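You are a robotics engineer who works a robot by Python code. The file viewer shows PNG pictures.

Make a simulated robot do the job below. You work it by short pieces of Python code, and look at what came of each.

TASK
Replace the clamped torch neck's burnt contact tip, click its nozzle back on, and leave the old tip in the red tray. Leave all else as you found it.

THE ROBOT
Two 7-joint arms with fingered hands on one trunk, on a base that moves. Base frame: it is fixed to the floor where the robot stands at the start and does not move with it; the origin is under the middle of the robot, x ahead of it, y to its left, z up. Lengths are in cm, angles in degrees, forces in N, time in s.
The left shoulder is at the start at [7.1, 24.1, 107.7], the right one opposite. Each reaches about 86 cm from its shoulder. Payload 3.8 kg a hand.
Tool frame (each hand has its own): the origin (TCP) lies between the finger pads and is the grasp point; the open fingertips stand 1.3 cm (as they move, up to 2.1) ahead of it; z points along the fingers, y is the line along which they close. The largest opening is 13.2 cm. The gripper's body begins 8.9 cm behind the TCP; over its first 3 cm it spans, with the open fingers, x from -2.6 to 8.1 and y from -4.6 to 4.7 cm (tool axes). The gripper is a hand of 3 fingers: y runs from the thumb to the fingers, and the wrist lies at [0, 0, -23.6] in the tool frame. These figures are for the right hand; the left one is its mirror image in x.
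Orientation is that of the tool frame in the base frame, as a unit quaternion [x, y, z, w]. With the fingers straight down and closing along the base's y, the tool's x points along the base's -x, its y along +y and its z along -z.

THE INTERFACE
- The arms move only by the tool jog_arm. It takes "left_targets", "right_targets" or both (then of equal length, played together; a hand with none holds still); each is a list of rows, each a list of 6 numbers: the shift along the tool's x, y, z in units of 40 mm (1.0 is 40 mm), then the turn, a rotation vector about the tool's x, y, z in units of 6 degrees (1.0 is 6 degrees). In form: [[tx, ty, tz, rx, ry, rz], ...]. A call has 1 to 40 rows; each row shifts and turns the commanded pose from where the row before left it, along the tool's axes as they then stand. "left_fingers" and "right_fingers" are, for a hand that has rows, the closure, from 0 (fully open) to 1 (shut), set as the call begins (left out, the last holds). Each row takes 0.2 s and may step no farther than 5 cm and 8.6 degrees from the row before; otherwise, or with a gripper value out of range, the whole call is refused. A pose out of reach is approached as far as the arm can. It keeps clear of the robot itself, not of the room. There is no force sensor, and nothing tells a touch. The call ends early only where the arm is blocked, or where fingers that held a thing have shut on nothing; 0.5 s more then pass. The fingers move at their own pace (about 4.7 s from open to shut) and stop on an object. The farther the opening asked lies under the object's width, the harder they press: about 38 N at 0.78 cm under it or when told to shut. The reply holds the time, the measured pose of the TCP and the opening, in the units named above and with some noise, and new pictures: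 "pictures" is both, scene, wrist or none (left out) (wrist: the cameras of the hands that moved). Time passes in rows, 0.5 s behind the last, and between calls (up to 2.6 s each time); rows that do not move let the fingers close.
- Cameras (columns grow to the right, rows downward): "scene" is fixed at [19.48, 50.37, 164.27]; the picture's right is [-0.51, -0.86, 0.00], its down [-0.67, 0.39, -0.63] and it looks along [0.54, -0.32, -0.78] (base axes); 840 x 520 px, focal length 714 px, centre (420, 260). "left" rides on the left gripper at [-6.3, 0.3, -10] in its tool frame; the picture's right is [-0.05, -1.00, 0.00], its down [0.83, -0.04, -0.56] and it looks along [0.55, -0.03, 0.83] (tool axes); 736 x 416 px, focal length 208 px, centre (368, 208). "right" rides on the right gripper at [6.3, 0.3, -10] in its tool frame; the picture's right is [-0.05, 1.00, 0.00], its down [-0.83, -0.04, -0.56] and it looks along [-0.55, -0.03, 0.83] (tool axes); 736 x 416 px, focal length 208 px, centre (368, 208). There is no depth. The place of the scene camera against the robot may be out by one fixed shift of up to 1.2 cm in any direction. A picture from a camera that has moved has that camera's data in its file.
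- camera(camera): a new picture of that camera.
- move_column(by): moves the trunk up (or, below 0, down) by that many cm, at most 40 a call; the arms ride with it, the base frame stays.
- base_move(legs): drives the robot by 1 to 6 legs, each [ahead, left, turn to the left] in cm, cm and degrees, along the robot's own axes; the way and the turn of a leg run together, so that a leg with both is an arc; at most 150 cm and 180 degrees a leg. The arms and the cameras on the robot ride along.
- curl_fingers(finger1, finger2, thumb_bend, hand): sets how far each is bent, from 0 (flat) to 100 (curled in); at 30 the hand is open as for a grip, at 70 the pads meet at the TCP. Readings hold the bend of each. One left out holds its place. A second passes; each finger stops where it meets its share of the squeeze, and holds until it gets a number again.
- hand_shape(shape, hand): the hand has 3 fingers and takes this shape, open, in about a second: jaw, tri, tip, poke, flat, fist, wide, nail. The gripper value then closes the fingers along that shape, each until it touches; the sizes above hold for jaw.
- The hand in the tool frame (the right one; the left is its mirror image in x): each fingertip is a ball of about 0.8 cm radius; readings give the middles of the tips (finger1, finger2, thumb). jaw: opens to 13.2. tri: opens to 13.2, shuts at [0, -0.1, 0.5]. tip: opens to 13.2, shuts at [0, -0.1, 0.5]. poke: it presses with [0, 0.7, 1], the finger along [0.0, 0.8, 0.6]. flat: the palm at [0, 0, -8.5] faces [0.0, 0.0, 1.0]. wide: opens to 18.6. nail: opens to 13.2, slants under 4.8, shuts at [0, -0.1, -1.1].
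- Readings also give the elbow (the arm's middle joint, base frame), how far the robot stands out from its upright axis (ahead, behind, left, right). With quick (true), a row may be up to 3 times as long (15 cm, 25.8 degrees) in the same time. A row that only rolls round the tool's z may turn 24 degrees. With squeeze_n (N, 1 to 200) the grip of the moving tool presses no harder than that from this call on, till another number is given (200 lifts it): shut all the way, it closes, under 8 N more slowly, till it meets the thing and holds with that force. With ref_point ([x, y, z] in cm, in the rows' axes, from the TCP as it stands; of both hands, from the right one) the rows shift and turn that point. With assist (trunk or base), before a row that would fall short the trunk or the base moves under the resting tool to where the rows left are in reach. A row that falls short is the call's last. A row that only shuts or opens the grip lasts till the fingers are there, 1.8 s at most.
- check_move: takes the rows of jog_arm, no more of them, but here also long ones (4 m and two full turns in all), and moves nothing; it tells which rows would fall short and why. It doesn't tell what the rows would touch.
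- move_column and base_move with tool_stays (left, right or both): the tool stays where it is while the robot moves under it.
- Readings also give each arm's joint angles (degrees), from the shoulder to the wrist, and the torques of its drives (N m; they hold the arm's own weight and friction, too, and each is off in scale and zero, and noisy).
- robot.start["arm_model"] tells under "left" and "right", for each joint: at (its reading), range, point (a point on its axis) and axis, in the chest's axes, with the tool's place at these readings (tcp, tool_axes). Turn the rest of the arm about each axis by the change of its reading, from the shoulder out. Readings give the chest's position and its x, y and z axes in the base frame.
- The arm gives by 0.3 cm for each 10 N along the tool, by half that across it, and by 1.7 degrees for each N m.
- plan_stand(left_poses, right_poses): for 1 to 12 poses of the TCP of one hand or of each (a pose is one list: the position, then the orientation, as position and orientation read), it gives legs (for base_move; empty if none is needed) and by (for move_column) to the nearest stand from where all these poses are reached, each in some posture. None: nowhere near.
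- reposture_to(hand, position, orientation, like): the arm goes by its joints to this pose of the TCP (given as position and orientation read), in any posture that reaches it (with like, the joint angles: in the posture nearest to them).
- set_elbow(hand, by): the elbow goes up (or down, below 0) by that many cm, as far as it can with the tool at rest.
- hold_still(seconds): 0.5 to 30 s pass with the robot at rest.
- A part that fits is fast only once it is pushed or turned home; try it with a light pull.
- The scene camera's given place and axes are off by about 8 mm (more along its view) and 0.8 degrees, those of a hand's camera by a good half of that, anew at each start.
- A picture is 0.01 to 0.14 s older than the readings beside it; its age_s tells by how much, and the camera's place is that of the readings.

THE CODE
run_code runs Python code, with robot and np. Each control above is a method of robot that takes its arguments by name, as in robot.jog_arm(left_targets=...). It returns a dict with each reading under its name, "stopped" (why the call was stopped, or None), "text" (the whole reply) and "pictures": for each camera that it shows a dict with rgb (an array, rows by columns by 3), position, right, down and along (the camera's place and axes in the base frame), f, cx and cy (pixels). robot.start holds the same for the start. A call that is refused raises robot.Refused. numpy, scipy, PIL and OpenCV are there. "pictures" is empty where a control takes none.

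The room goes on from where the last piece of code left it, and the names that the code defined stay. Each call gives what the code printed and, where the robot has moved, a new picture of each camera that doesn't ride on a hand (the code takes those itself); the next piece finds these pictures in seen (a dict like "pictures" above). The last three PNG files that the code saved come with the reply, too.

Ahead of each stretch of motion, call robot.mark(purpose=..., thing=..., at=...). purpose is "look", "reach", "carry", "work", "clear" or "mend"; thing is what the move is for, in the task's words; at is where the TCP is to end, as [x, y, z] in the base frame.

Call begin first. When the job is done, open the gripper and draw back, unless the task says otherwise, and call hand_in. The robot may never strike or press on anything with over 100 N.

Request:
begin()

```text
The code runs in /workdir/runs/start0.
time: 0.0
left_position: [30.29, 31.8, 117.94]
left_orientation: [0.0, 1.0, 0.0, 0.0]
left_finger_gap: 13.17
left_shape: jaw
left_bend: [30.0, 30.0, 30.0]
left_fingertips: [[-1.22, 7.43, 0.52], [1.21, 7.4, 0.54], [-0.01, -7.5, 0.38]]
left_joint angles: [43.6, 130.8, 22.6, 106.7, -37.5, 110.3, -48.6]
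left_joint torques: [3.73, 7.49, 3.54, -3.31, -0.05, 0.01, 0.03]
left_elbow: [8.61, 48.7, 129.15]
right_position: [37.09, -0.59, 111.48]
right_orientation: [0.0, 1.0, -0.001, 0.0]
right_finger_gap: 13.2
right_shape: jaw
right_bend: [30.0, 30.0, 30.0]
right_fingertips: [[1.27, 7.39, 0.44], [-1.23, 7.4, 0.46], [-0.04, -7.47, 0.47]]
right_joint angles: [129.7, 39.9, -49.6, 99.9, 115.2, -115.2, 8.7]
right_joint torques: [12.93, 3.74, 4.4, -1.43, 0.12, 0.04, 0.08]
right_elbow: [38.42, -26.85, 121.51]
trunk travel left (down, up): [-38.7, 9.4]
robot x, y, heading: [-0.04, -0.21, -0.0]
stands out: [45.5, 28.0, 56.3, 33.4]
chest position: [3.75, 0.06, 108.67]
chest axes: [[0.9032, 0.0, -0.4292], [0.0, 1.0, 0.0], [0.4292, 0.0, 0.9032]]
at 0 s; pictures: scene
```

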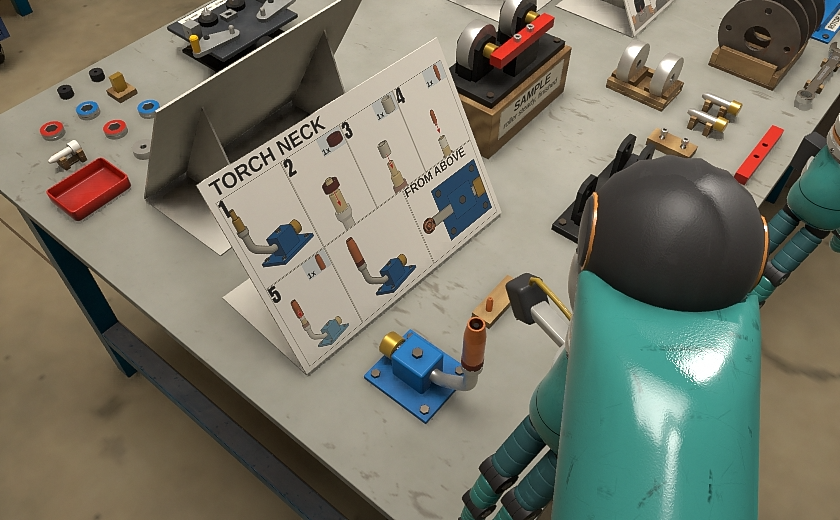

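```python
from PIL import Image
import json
print(robot.start.keys())
print(robot.start['text'])
print(json.dumps(robot.start['arm_model'],default=str))
P={}
for c in ['scene','left','right']:
    r=robot.camera(camera=c)
    p=r['pictures'][c]; P[c]=p
    print(c,{k:v for k,v in p.items() if k!='rgb'})
    im=Image.fromarray(p['rgb']); im=im.resize((im.width*2,im.height*2),Image.LANCZOS); im.save(f'{c}0.png')
```

```text
dict_keys(['stopped', 'text', 'time', 'left_position', 'left_orientation', 'left_finger_gap', 'left_shape', 'left_bend', 'left_fingertips', 'left_joint angles', 'left_joint torques', 'left_elbow', 'right_position', 'right_orientation', 'right_finger_gap', 'right_shape', 'right_bend', 'right_fingertips', 'right_joint angles', 'right_joint torques', 'right_elbow', 'trunk travel left (down, up)', 'robot x, y, heading', 'stands out', 'chest position', 'chest axes', 'pictures', 'arm_model'])
time: 0.0
left_position: [30.29, 31.8, 117.94]
left_orientation: [0.0, 1.0, 0.0, 0.0]
left_finger_gap: 13.17
left_shape: jaw
left_bend: [30.0, 30.0, 30.0]
left_fingertips: [[-1.22, 7.43, 0.52], [1.21, 7.4, 0.54], [-0.01, -7.5, 0.38]]
left_joint angles: [43.6, 130.8, 22.6, 106.7, -37.5, 110.3, -48.6]
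left_joint torques: [3.73, 7.49, 3.54, -3.31, -0.05, 0.01, 0.03]
left_elbow: [8.61, 48.7, 129.15]
right_position: [37.09, -0.59, 111.48]
right_orientation: [0.0, 1.0, -0.001, 0.0]
right_finger_gap: 13.2
right_shape: jaw
right_bend: [30.0, 30.0, 30.0]
right_fingertips: [[1.27, 7.39, 0.44], [-1.23, 7.4, 0.46], [-0.04, -7.47, 0.47]]
right_joint angles: [129.7, 39.9, -49.6, 99.9, 115.2, -115.2, 8.7]
right_joint torques: [12.93, 3.74, 4.4, -1.43, 0.12, 0.04, 0.08]
right_elbow: [38.42, -26.85, 121.51]
trunk travel left (down, up): [-38.7, 9.4]
robot x, y, heading: [-0.04, -0.21, -0.0]
stands out: [45.5, 28.0, 56.3, 33.4]
chest position: [3.75, 0.06, 108.67]
chest axes: [[0.9032, 0.0, -0.4292], [0.0, 1.0, 0.0], [0.4292, 0.0, 0.9032]]
{"left": {"at": [43.6, 130.81, 22.58, 106.68, -37.51, 110.25, -48.65], "range": [[-66.0, 170.0], [-23.0, 147.0], [-147.0, 147.0], [2.0, 144.0], [-164.0, 164.0], [-115.0, 115.0], [-172.0, 172.0]], "point": [[2.0, 17.39, 0.0], [3.41, 24.12, 0.54], [0.73, 31.76, 5.84], [-4.24, 48.37, 20.59], [-0.02, 44.35, 28.68], [9.85, 31.81, 41.13], [12.21, 31.81, 36.16]], "axis": [[0.0, -0.9553, -0.2955], [0.7242, -0.2038, 0.6588], [0.2763, -0.7896, -0.5479], [0.8615, 0.4562, -0.2231], [-0.4875, 0.6197, -0.6151], [0.5967, 0.7507, 0.2835], [-0.4293, 0.0001, 0.9032]], "slides": [false, false, false, false, false, false, false], "tcp": [19.99, 31.81, 19.78], "tool_axes": [[-0.9032, -0.0002, -0.4293], [-0.0001, 1.0, -0.0002], [0.4293, -0.0001, -0.9032]]}, "right": {"at": [129.67, 39.94, -49.63, 99.9, 115.16, -115.17, 8.66], "range": [[-66.0, 170.0], [-23.0, 147.0], [-147.0, 147.0], [2.0, 144.0], [-164.0, 164.0], [-115.0, 115.0], [-172.0, 172.0]], "point": [[2.0, -17.39, 0.0], [3.57, -23.3, 3.19], [10.44, -25.2, 9.74], [25.9, -27.02, 26.33], [24.97, -18.63, 31.63], [18.78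, -0.52, 38.22], [21.14, -0.52, 33.25]], "axis": [[0.0, -0.9553, 0.2955], [0.6383, -0.2275, -0.7354], [0.7099, -0.1956, 0.6766], [-0.6792, -0.4445, 0.5841], [-0.3058, 0.8948, 0.3254], [0.8927, 0.1506, 0.4247], [0.4296, 0.0, -0.903]], "slides": [false, false, false, false, false, false, false], "tcp": [28.93, -0.52, 16.88], "tool_axes": [[-0.903, -0.0001, -0.4296], [-0.0001, 1.0, 0.0], [0.4296, 0.0, -0.903]]}}
scene {'position': array([ 19.48,  50.37, 164.27]), 'right': array([-0.5087, -0.861 ,  0.    ]), 'down': array([-0.6673,  0.3943, -0.6319]), 'along': array([ 0.544 , -0.3214, -0.7751]), 'f': 714.3, 'cx': 420.0, 'cy': 260.0, 'age_s': 0.104}
left {'position': array([ 36.61,  32.12, 128.14]), 'right': array([ 5.350e-02, -9.985e-01,  9.000e-04]), 'down': array([-0.8312, -0.044 ,  0.5543]), 'along': array([-0.5534, -0.0304, -0.8323]), 'f': 207.9, 'cx': 368.0, 'cy': 208.0, 'age_s': 0.105}
right {'position': array([ 30.89,  -0.14, 121.56]), 'right': array([0.0516, 0.9987, 0.001 ]), 'down': array([ 0.8313, -0.0435,  0.5543]), 'along': array([ 0.5535, -0.0278, -0.8324]), 'f': 207.9, 'cx': 368.0, 'cy': 208.0, 'age_s': 0.099}
at 0 s; pictures: scene0.png, left0.png, right0.png
```

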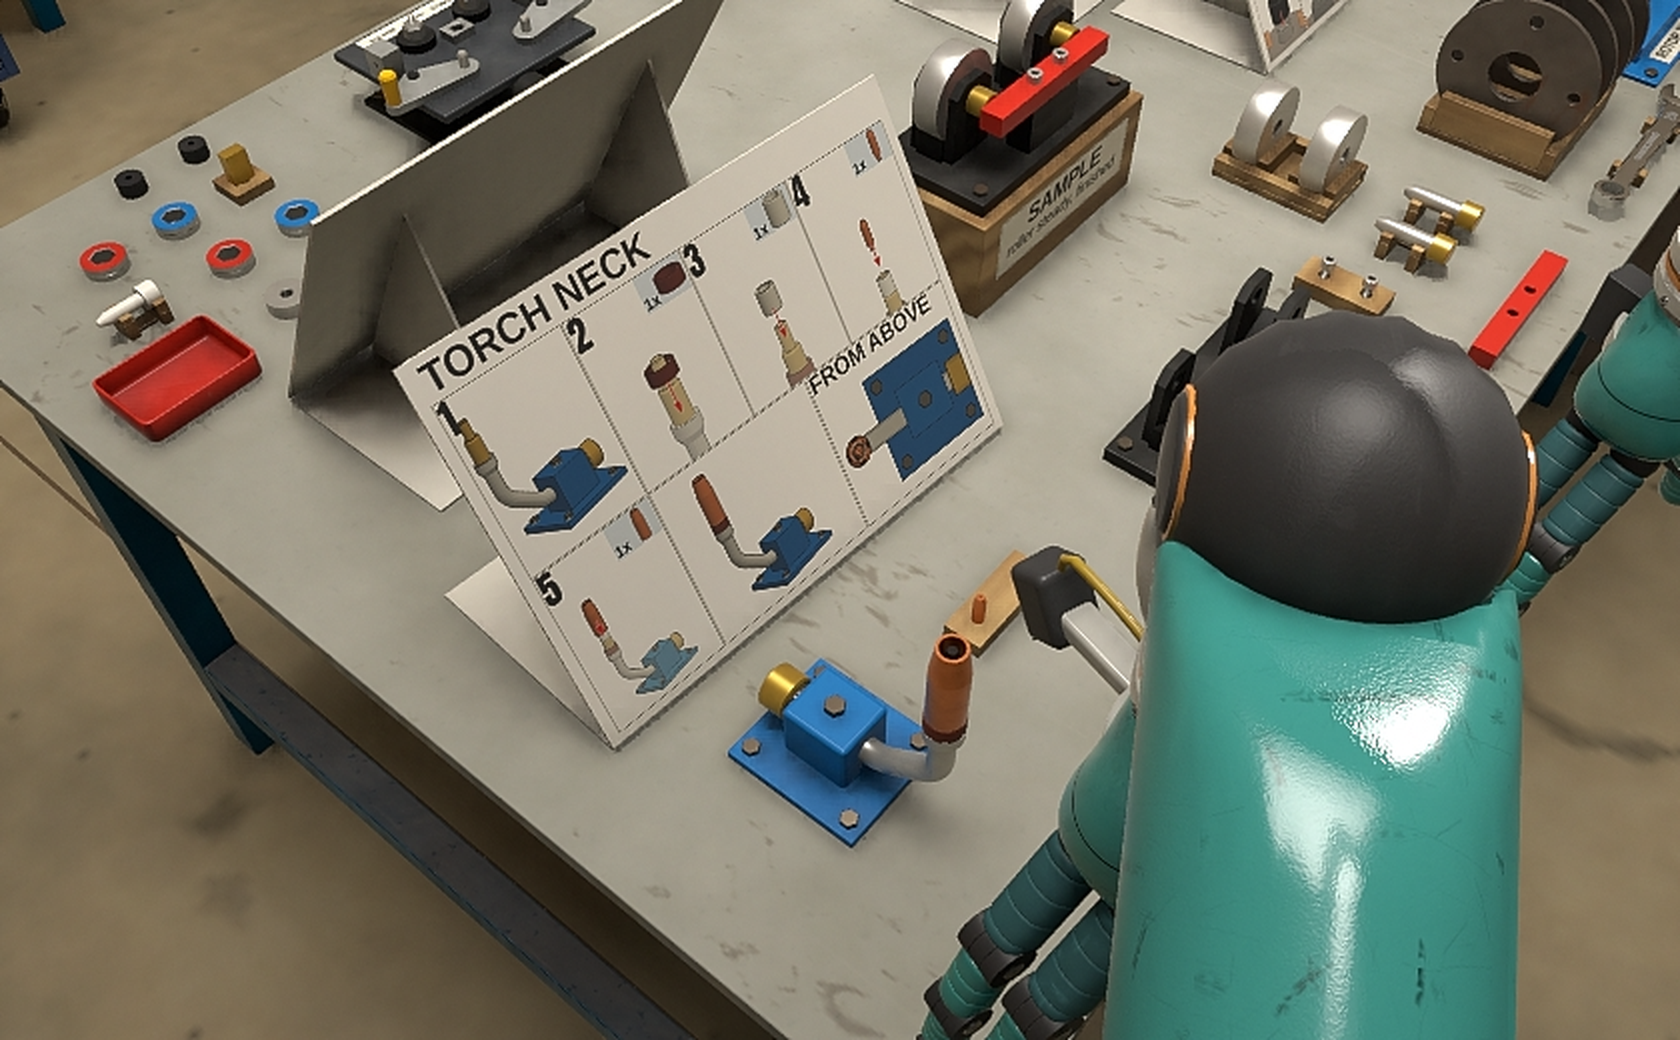

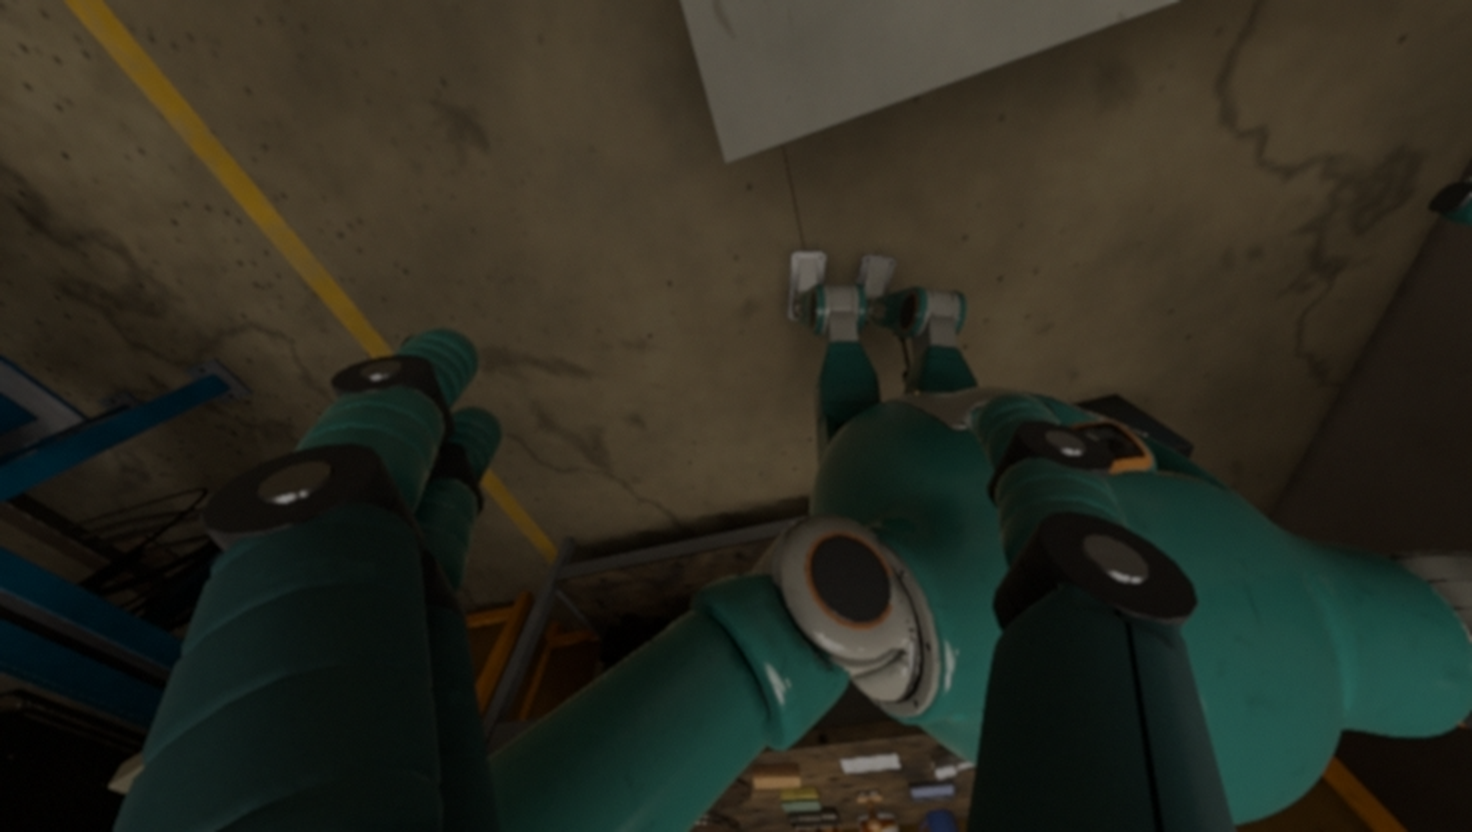

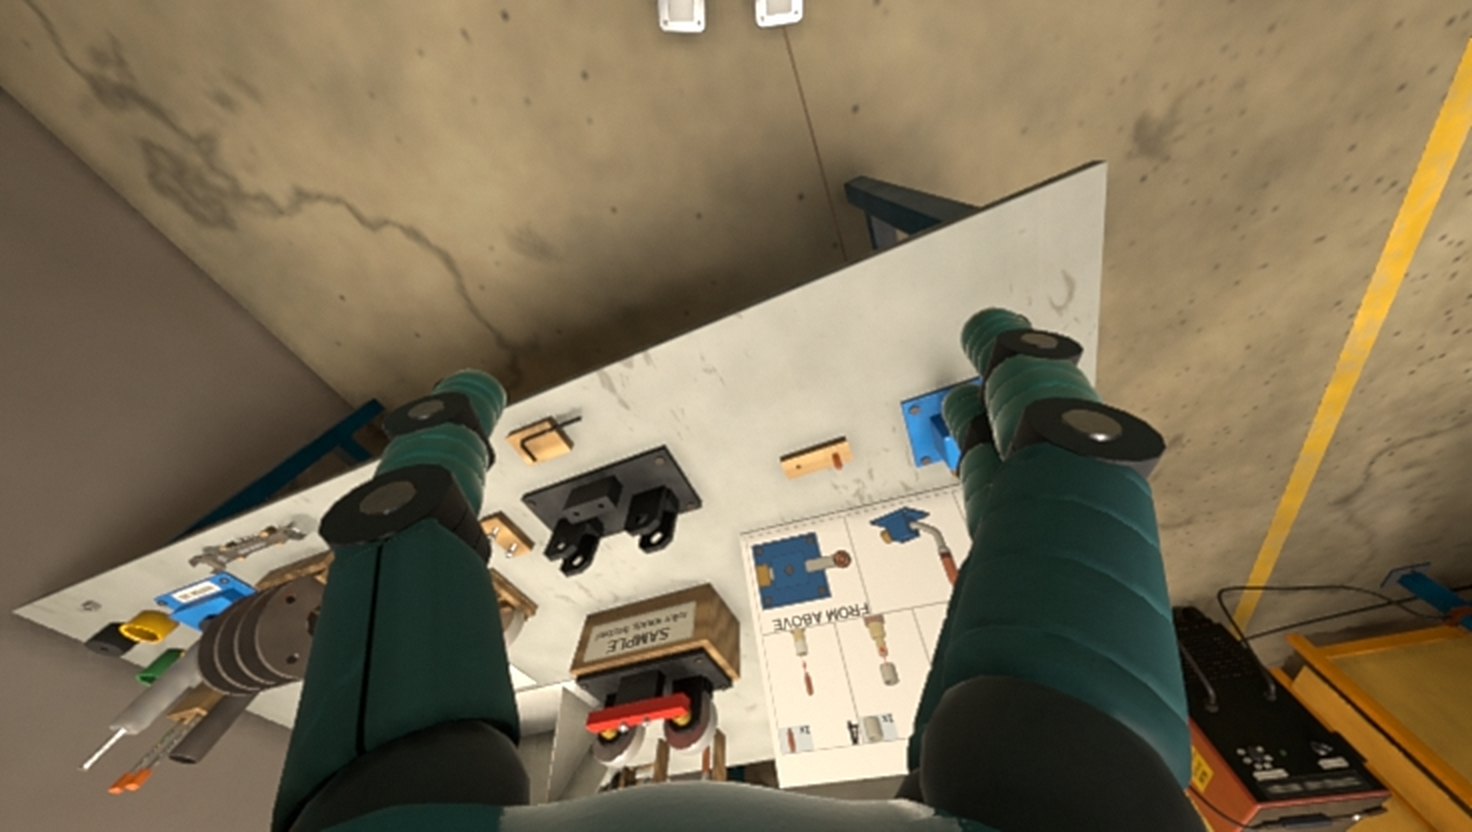

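```python
def crop(p,box,s,name):
    a=p['rgb'] if isinstance(p,dict) else p
    im=Image.fromarray(np.clip(a,0,255).astype(np.uint8)).crop(box); im=im.resize((int(im.width*s),int(im.height*s)),Image.BICUBIC); im.save(name)
def avg(c,n=8):
    ps=[robot.camera(camera=c)['pictures'][c] for i in range(n)]
    p=dict(ps[-1]); p['rgb']=np.mean([q['rgb'].astype(float) for q in ps],0)
    for k in ['position','right','down','along']:
        p[k]=np.mean([q[k] for q in ps],0)
    return p
S0=avg('scene'); R0=avg('right')
crop(S0,(340,260,540,440),6,'a.png')
crop(S0,(190,30,510,380),4,'b.png')
crop(R0,(360,170,500,380),6,'c.png')
print(robot.camera(camera='scene')['text'])
```

```text
taken
at 0 s; pictures: a.png, b.png, c.png
```

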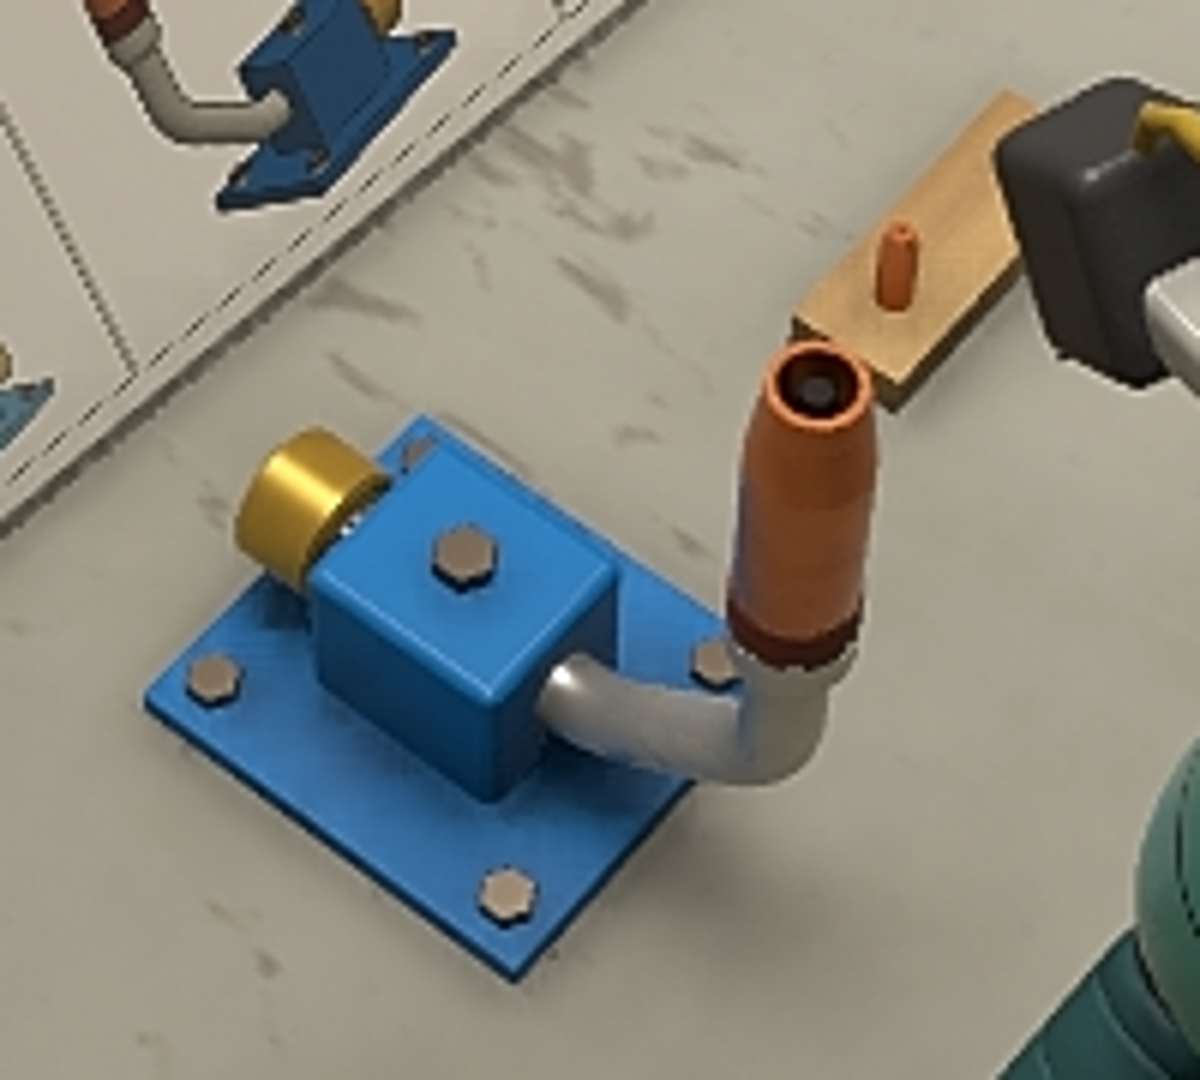

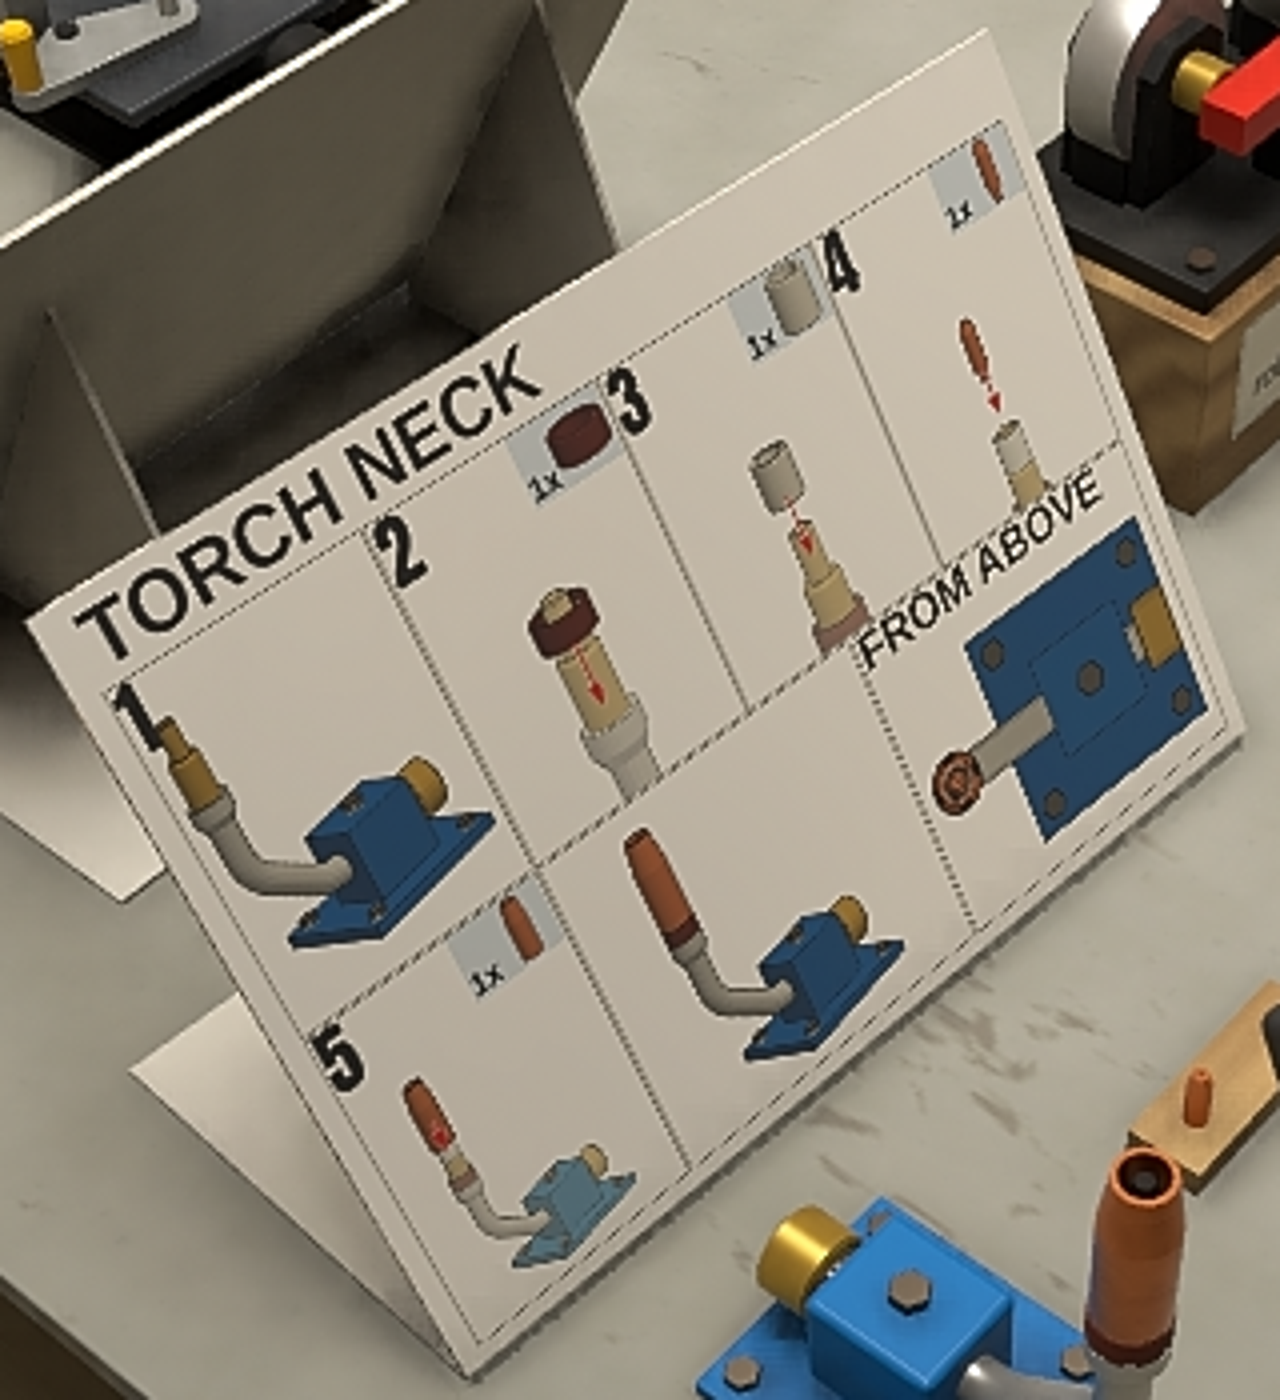

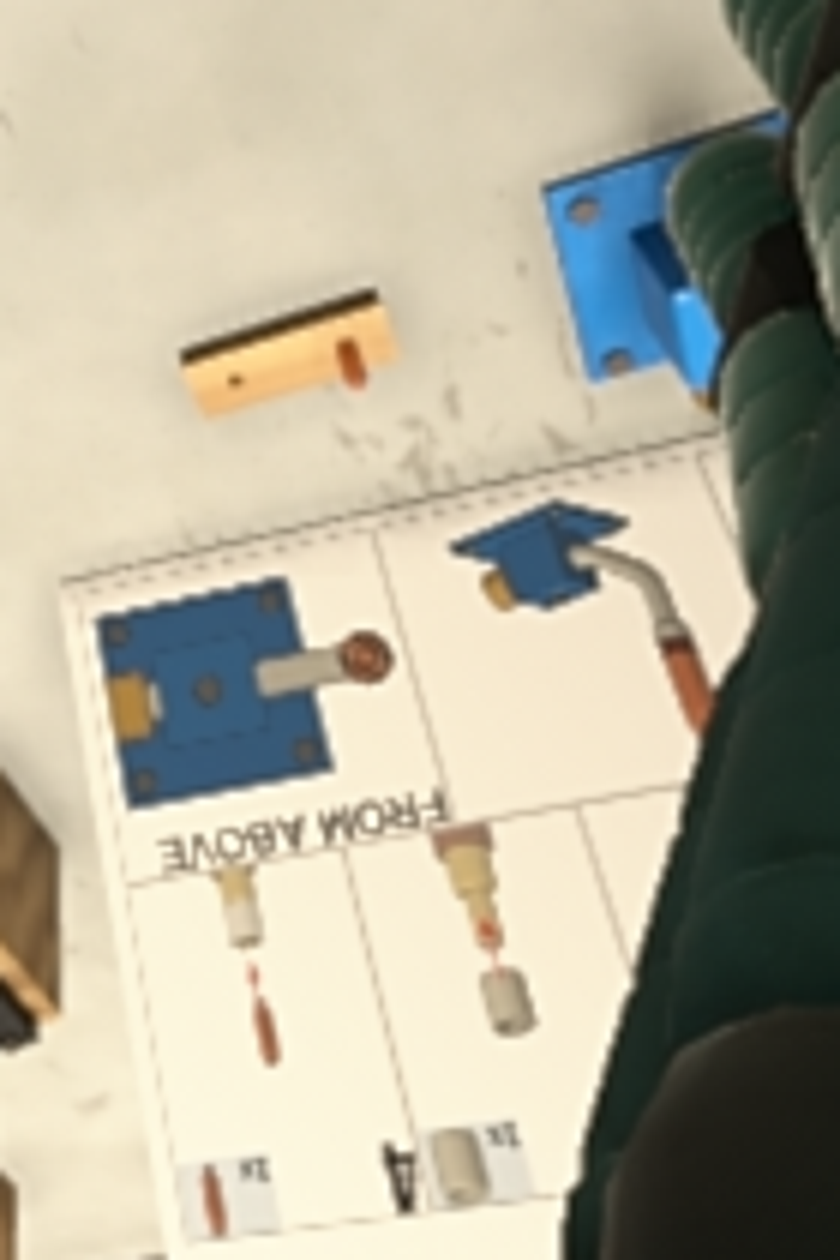

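```python
def ray(p,u,v):
    d=np.array(p['along'])+(u-p['cx'])/p['f']*np.array(p['right'])+(v-p['cy'])/p['f']*np.array(p['down'])
    return np.array(p['position'],float), d/np.linalg.norm(d)
def tri(*rays):
    A=np.zeros((3,3));b=np.zeros(3)
    for o,d in rays:
        M=np.eye(3)-np.outer(d,d);A+=M;b+=M@o
    x=np.linalg.solve(A,b)
    return x,[float(np.linalg.norm(np.cross(x-o,d))) for o,d in rays]
def onz(p,u,v,z):
    o,d=ray(p,u,v); return o+d*(z-o[2])/d[2]
def proj(p,X):
    d=np.array(X,float)-np.array(p['position'])
    z=d@np.array(p['along'])
    return np.stack([p['cx']+p['f']*(d@np.array(p['right']))/z, p['cy']+p['f']*(d@np.array(p['down']))/z],-1)
np.set_printoptions(precision=2,suppress=True)
pairs={'plate far right':((410,329.2),(458.3,233.8)),'bolt nr':((459.2,370.3),(457.3,205)),'tip top':((490.3,298.3),(419.5,234.2)),
'tip base':((489.3,310),(417.8,227.8)),'card':((500.8,214.3),(370,266.8)),'wood nl':((489,324),(423.5,220.8)),'wood fl':((472,313),(426.3,229.3)),'wood fr':((508,275),(394,239.7)),
'card top r':((436.5,37.5),(390,393))}
for k,(a,b) in pairs.items():
    print(k,*tri(ray(S0,*a),ray(R0,*b)))
crop(S0,(0,100,200,280),6,'a.png')
crop(R0,(200,60,600,300),4,'b.png')
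```

```text
plate far right [69.4  22.54 78.35] [0.051098324704896995, 0.051098324704859054]
bolt nr [59.74 20.3  78.84] [0.15799815577988857, 0.15799815577986573]
tip top [66.21 11.07 81.58] [0.09660274837110709, 0.09660274837112845]
tip base [66.04 11.15 79.1 ] [0.005638106179386333, 0.005638106179379986]
card [81.97 -2.06 77.69] [0.11954079381943009, 0.11954079381940831]
wood nl [64.08 12.49 78.85] [0.0758098317891708, 0.07580983178916641]
wood fl [66.97 13.51 78.82] [0.05982603240235173, 0.05982603240236368]
wood fr [70.04  5.01 78.95] [0.013877546234929315, 0.013877546234927199]
card top r [ 96.52   1.96 104.26] [0.20023927446018325, 0.20023927446018297]
at 0 s; pictures: a.png, b.png
```

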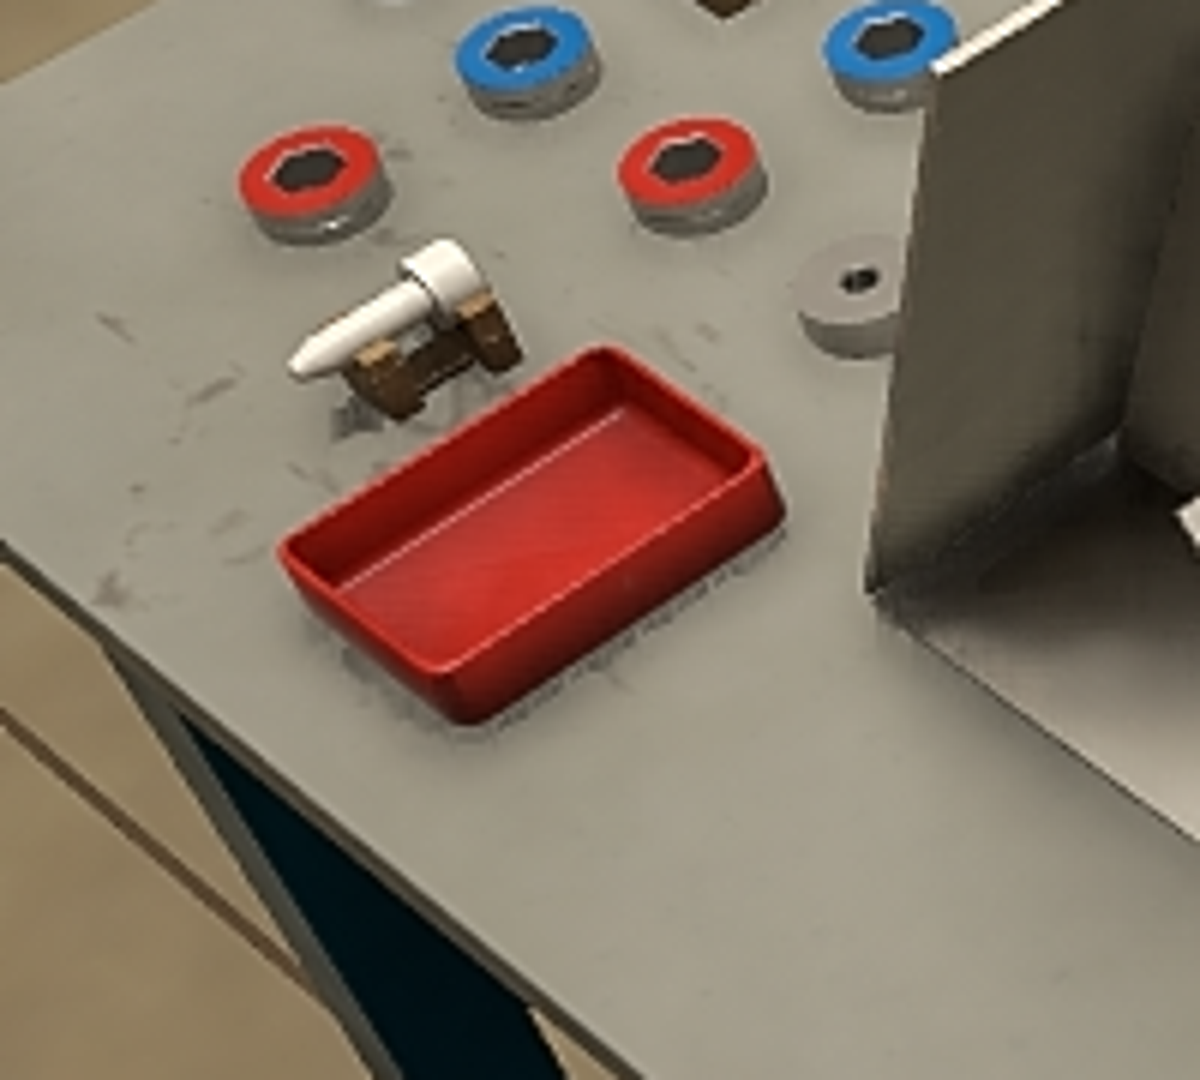

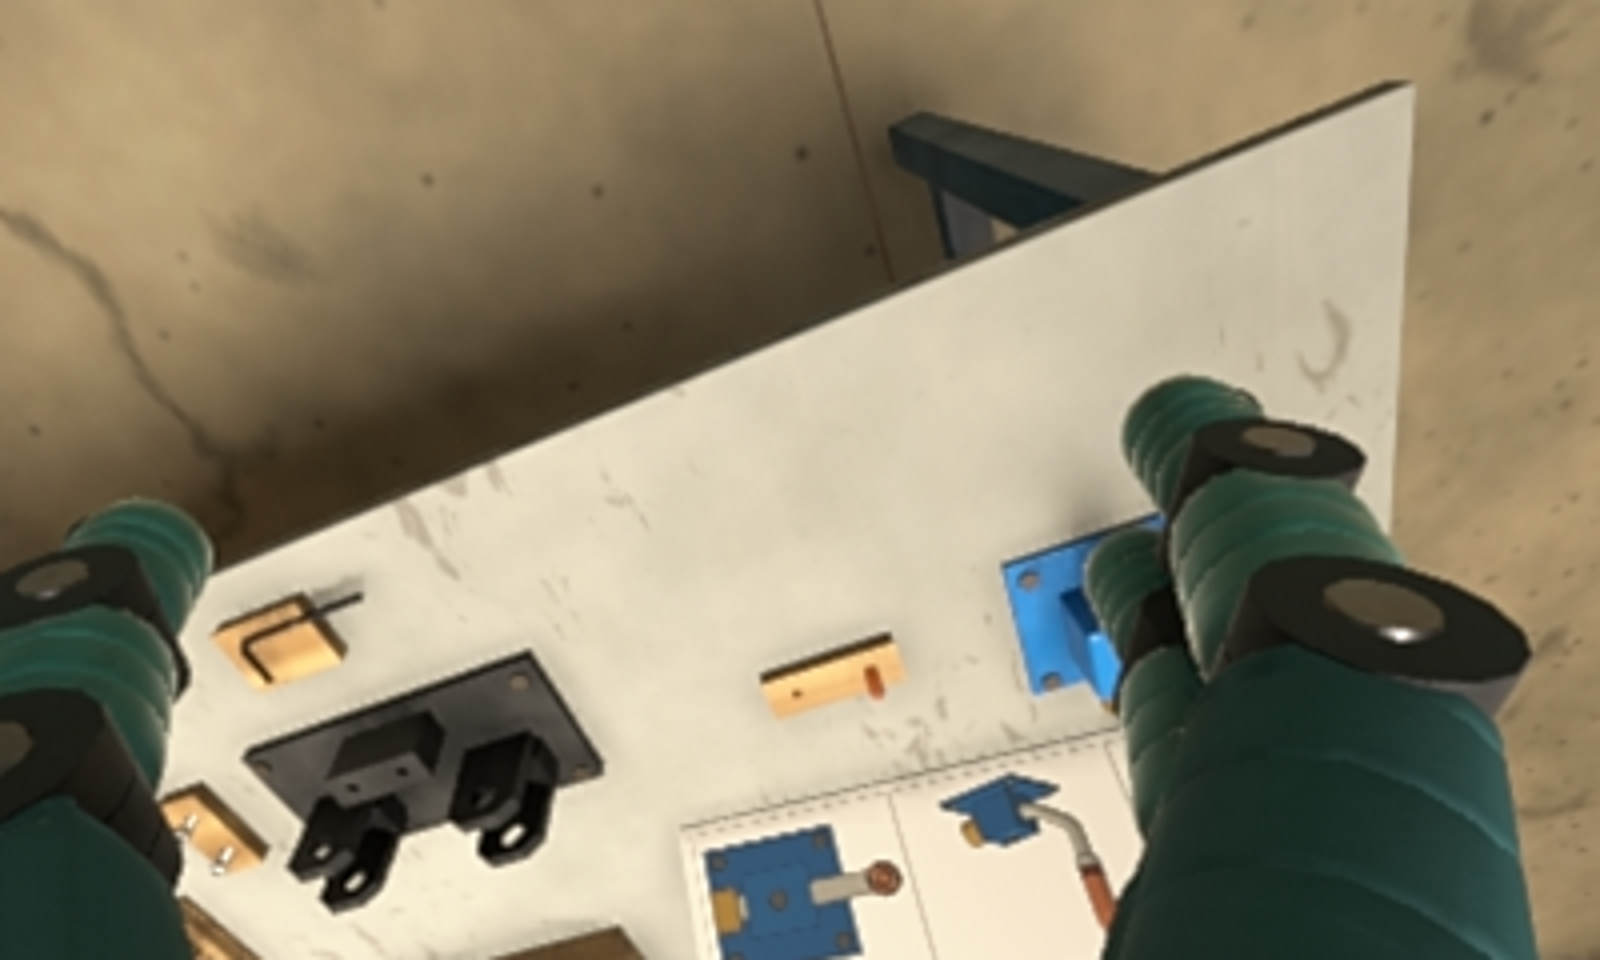

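```python
ZT=77.7
L0=avg('left')
print('table corner R',onz(R0,553,81,ZT),'L',onz(L0,363,81,ZT))
print('front edge',onz(R0,260,202,ZT),onz(R0,7,305,ZT))
print('left edge',onz(S0,0,190,ZT),onz(S0,393,520,ZT),onz(S0,107,280,ZT))
print('far edge',onz(S0,0,113,ZT),onz(S0,170,22,ZT))
print('tray rim',[onz(S0,x/6,100+y/6,ZT+2.4) for x,y in [(275,548),(605,342),(768,455),(440,680)]])
print('tray base',[onz(S0,x/6,100+y/6,ZT) for x,y in [(788,520),(470,730)]])
print('plate',[onz(S0,340+x/6,260+y/6,ZT+.6) for x,y in [(143,697),(422,415),(513,972)]])
print('card base',onz(S0,307,375,ZT),onz(S0,222,297,ZT),'top',onz(S0,196,185,104.2),onz(S0,436,37,104.2))
print('card2',onz(S0,145,199,ZT),onz(S0,221,255,ZT),onz(S0,156,111,104.2))
for z in [88,90,92,94,96,98,100]:
    print(z,onz(S0,340+818/6,260+385/6,z),onz(S0,340+795/6,260+605/6,z))
c=(onz(S0,340+422/6,260+415/6,ZT+.6)+onz(S0,340+513/6,260+972/6,ZT+.6))/2;print(c)
```

```text
table corner R [34.32 33.13 77.7 ] L [34.59 33.   77.7 ]
front edge [ 56.86 -28.32  77.7 ] [  95.8  -135.96   77.7 ]
left edge [129.76  68.12  77.7 ] [47.07 37.85 77.7 ] [101.18  57.68  77.7 ]
far edge [151.06  64.29  77.7 ] [164.29  27.15  77.7 ]
tray rim [array([122.53,  61.18,  80.1 ]), array([126.24,  51.16,  80.1 ]), array([119.26,  48.46,  80.1 ]), array([115.2 ,  58.48,  80.1 ])]
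tray base [array([119.2 ,  48.67,  77.7 ]), array([115.62,  58.46,  77.7 ])]
plate [array([66.04, 31.8 , 78.3 ]), array([69.47, 22.45, 78.3 ]), array([55.87, 28.03, 78.3 ])]
card base [70.53 38.35 77.7 ] [89.18 43.69 77.7 ] top [ 85.05  42.51 104.2 ] [ 96.51   2.16 104.2 ]
card2 [115.14  47.54  77.7 ] [97.03 40.9  77.7 ] [100.83  42.39 104.2 ]
88 [60.18 17.92 88.  ] [55.87 21.34 88.  ]
90 [59.12 18.77 90.  ] [54.92 22.1  90.  ]
92 [58.05 19.63 92.  ] [53.96 22.86 92.  ]
94 [56.98 20.48 94.  ] [53.01 23.62 94.  ]
96 [55.91 21.33 96.  ] [52.06 24.38 96.  ]
98 [54.85 22.18 98.  ] [51.1  25.14 98.  ]
100 [ 53.78  23.03 100.  ] [ 50.15  25.9  100.  ]
[62.67 25.24 78.3 ]
at 0 s; pictures: none, as the robot has not moved
```

```python
def gam(p,g=0.6):
    return 255*(np.array(p['rgb'],float)/255)**g
a=np.concatenate([gam(L0)[140:300,130:290],gam(L0)[160:320,460:620]],1)
b=np.concatenate([gam(R0)[150:310,140:300],gam(R0)[130:290,440:600]],1)
crop(np.concatenate([a,b],0),(0,0,320,320),4,'a.png')
a=np.concatenate([gam(S0)[340:520,440:600],gam(S0)[140:320,680:840]],1)
crop(a,(0,0,320,180),5,'b.png')
import cv2
src=np.float32([[196,185],[436.5,37.5],[500.8,214.3],[307,375]])
dst=np.float32([[0,0],[1680,0],[1680,1220],[0,1220]])
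H=cv2.getPerspectiveTransform(src,dst)
Image.fromarray(cv2.warpPerspective(np.clip(S0['rgb'],0,255).astype(np.uint8),H,(1680,1220),flags=cv2.INTER_CUBIC)).save('c.png')
```

```text
at 0 s; pictures: a.png, b.png, c.png
```

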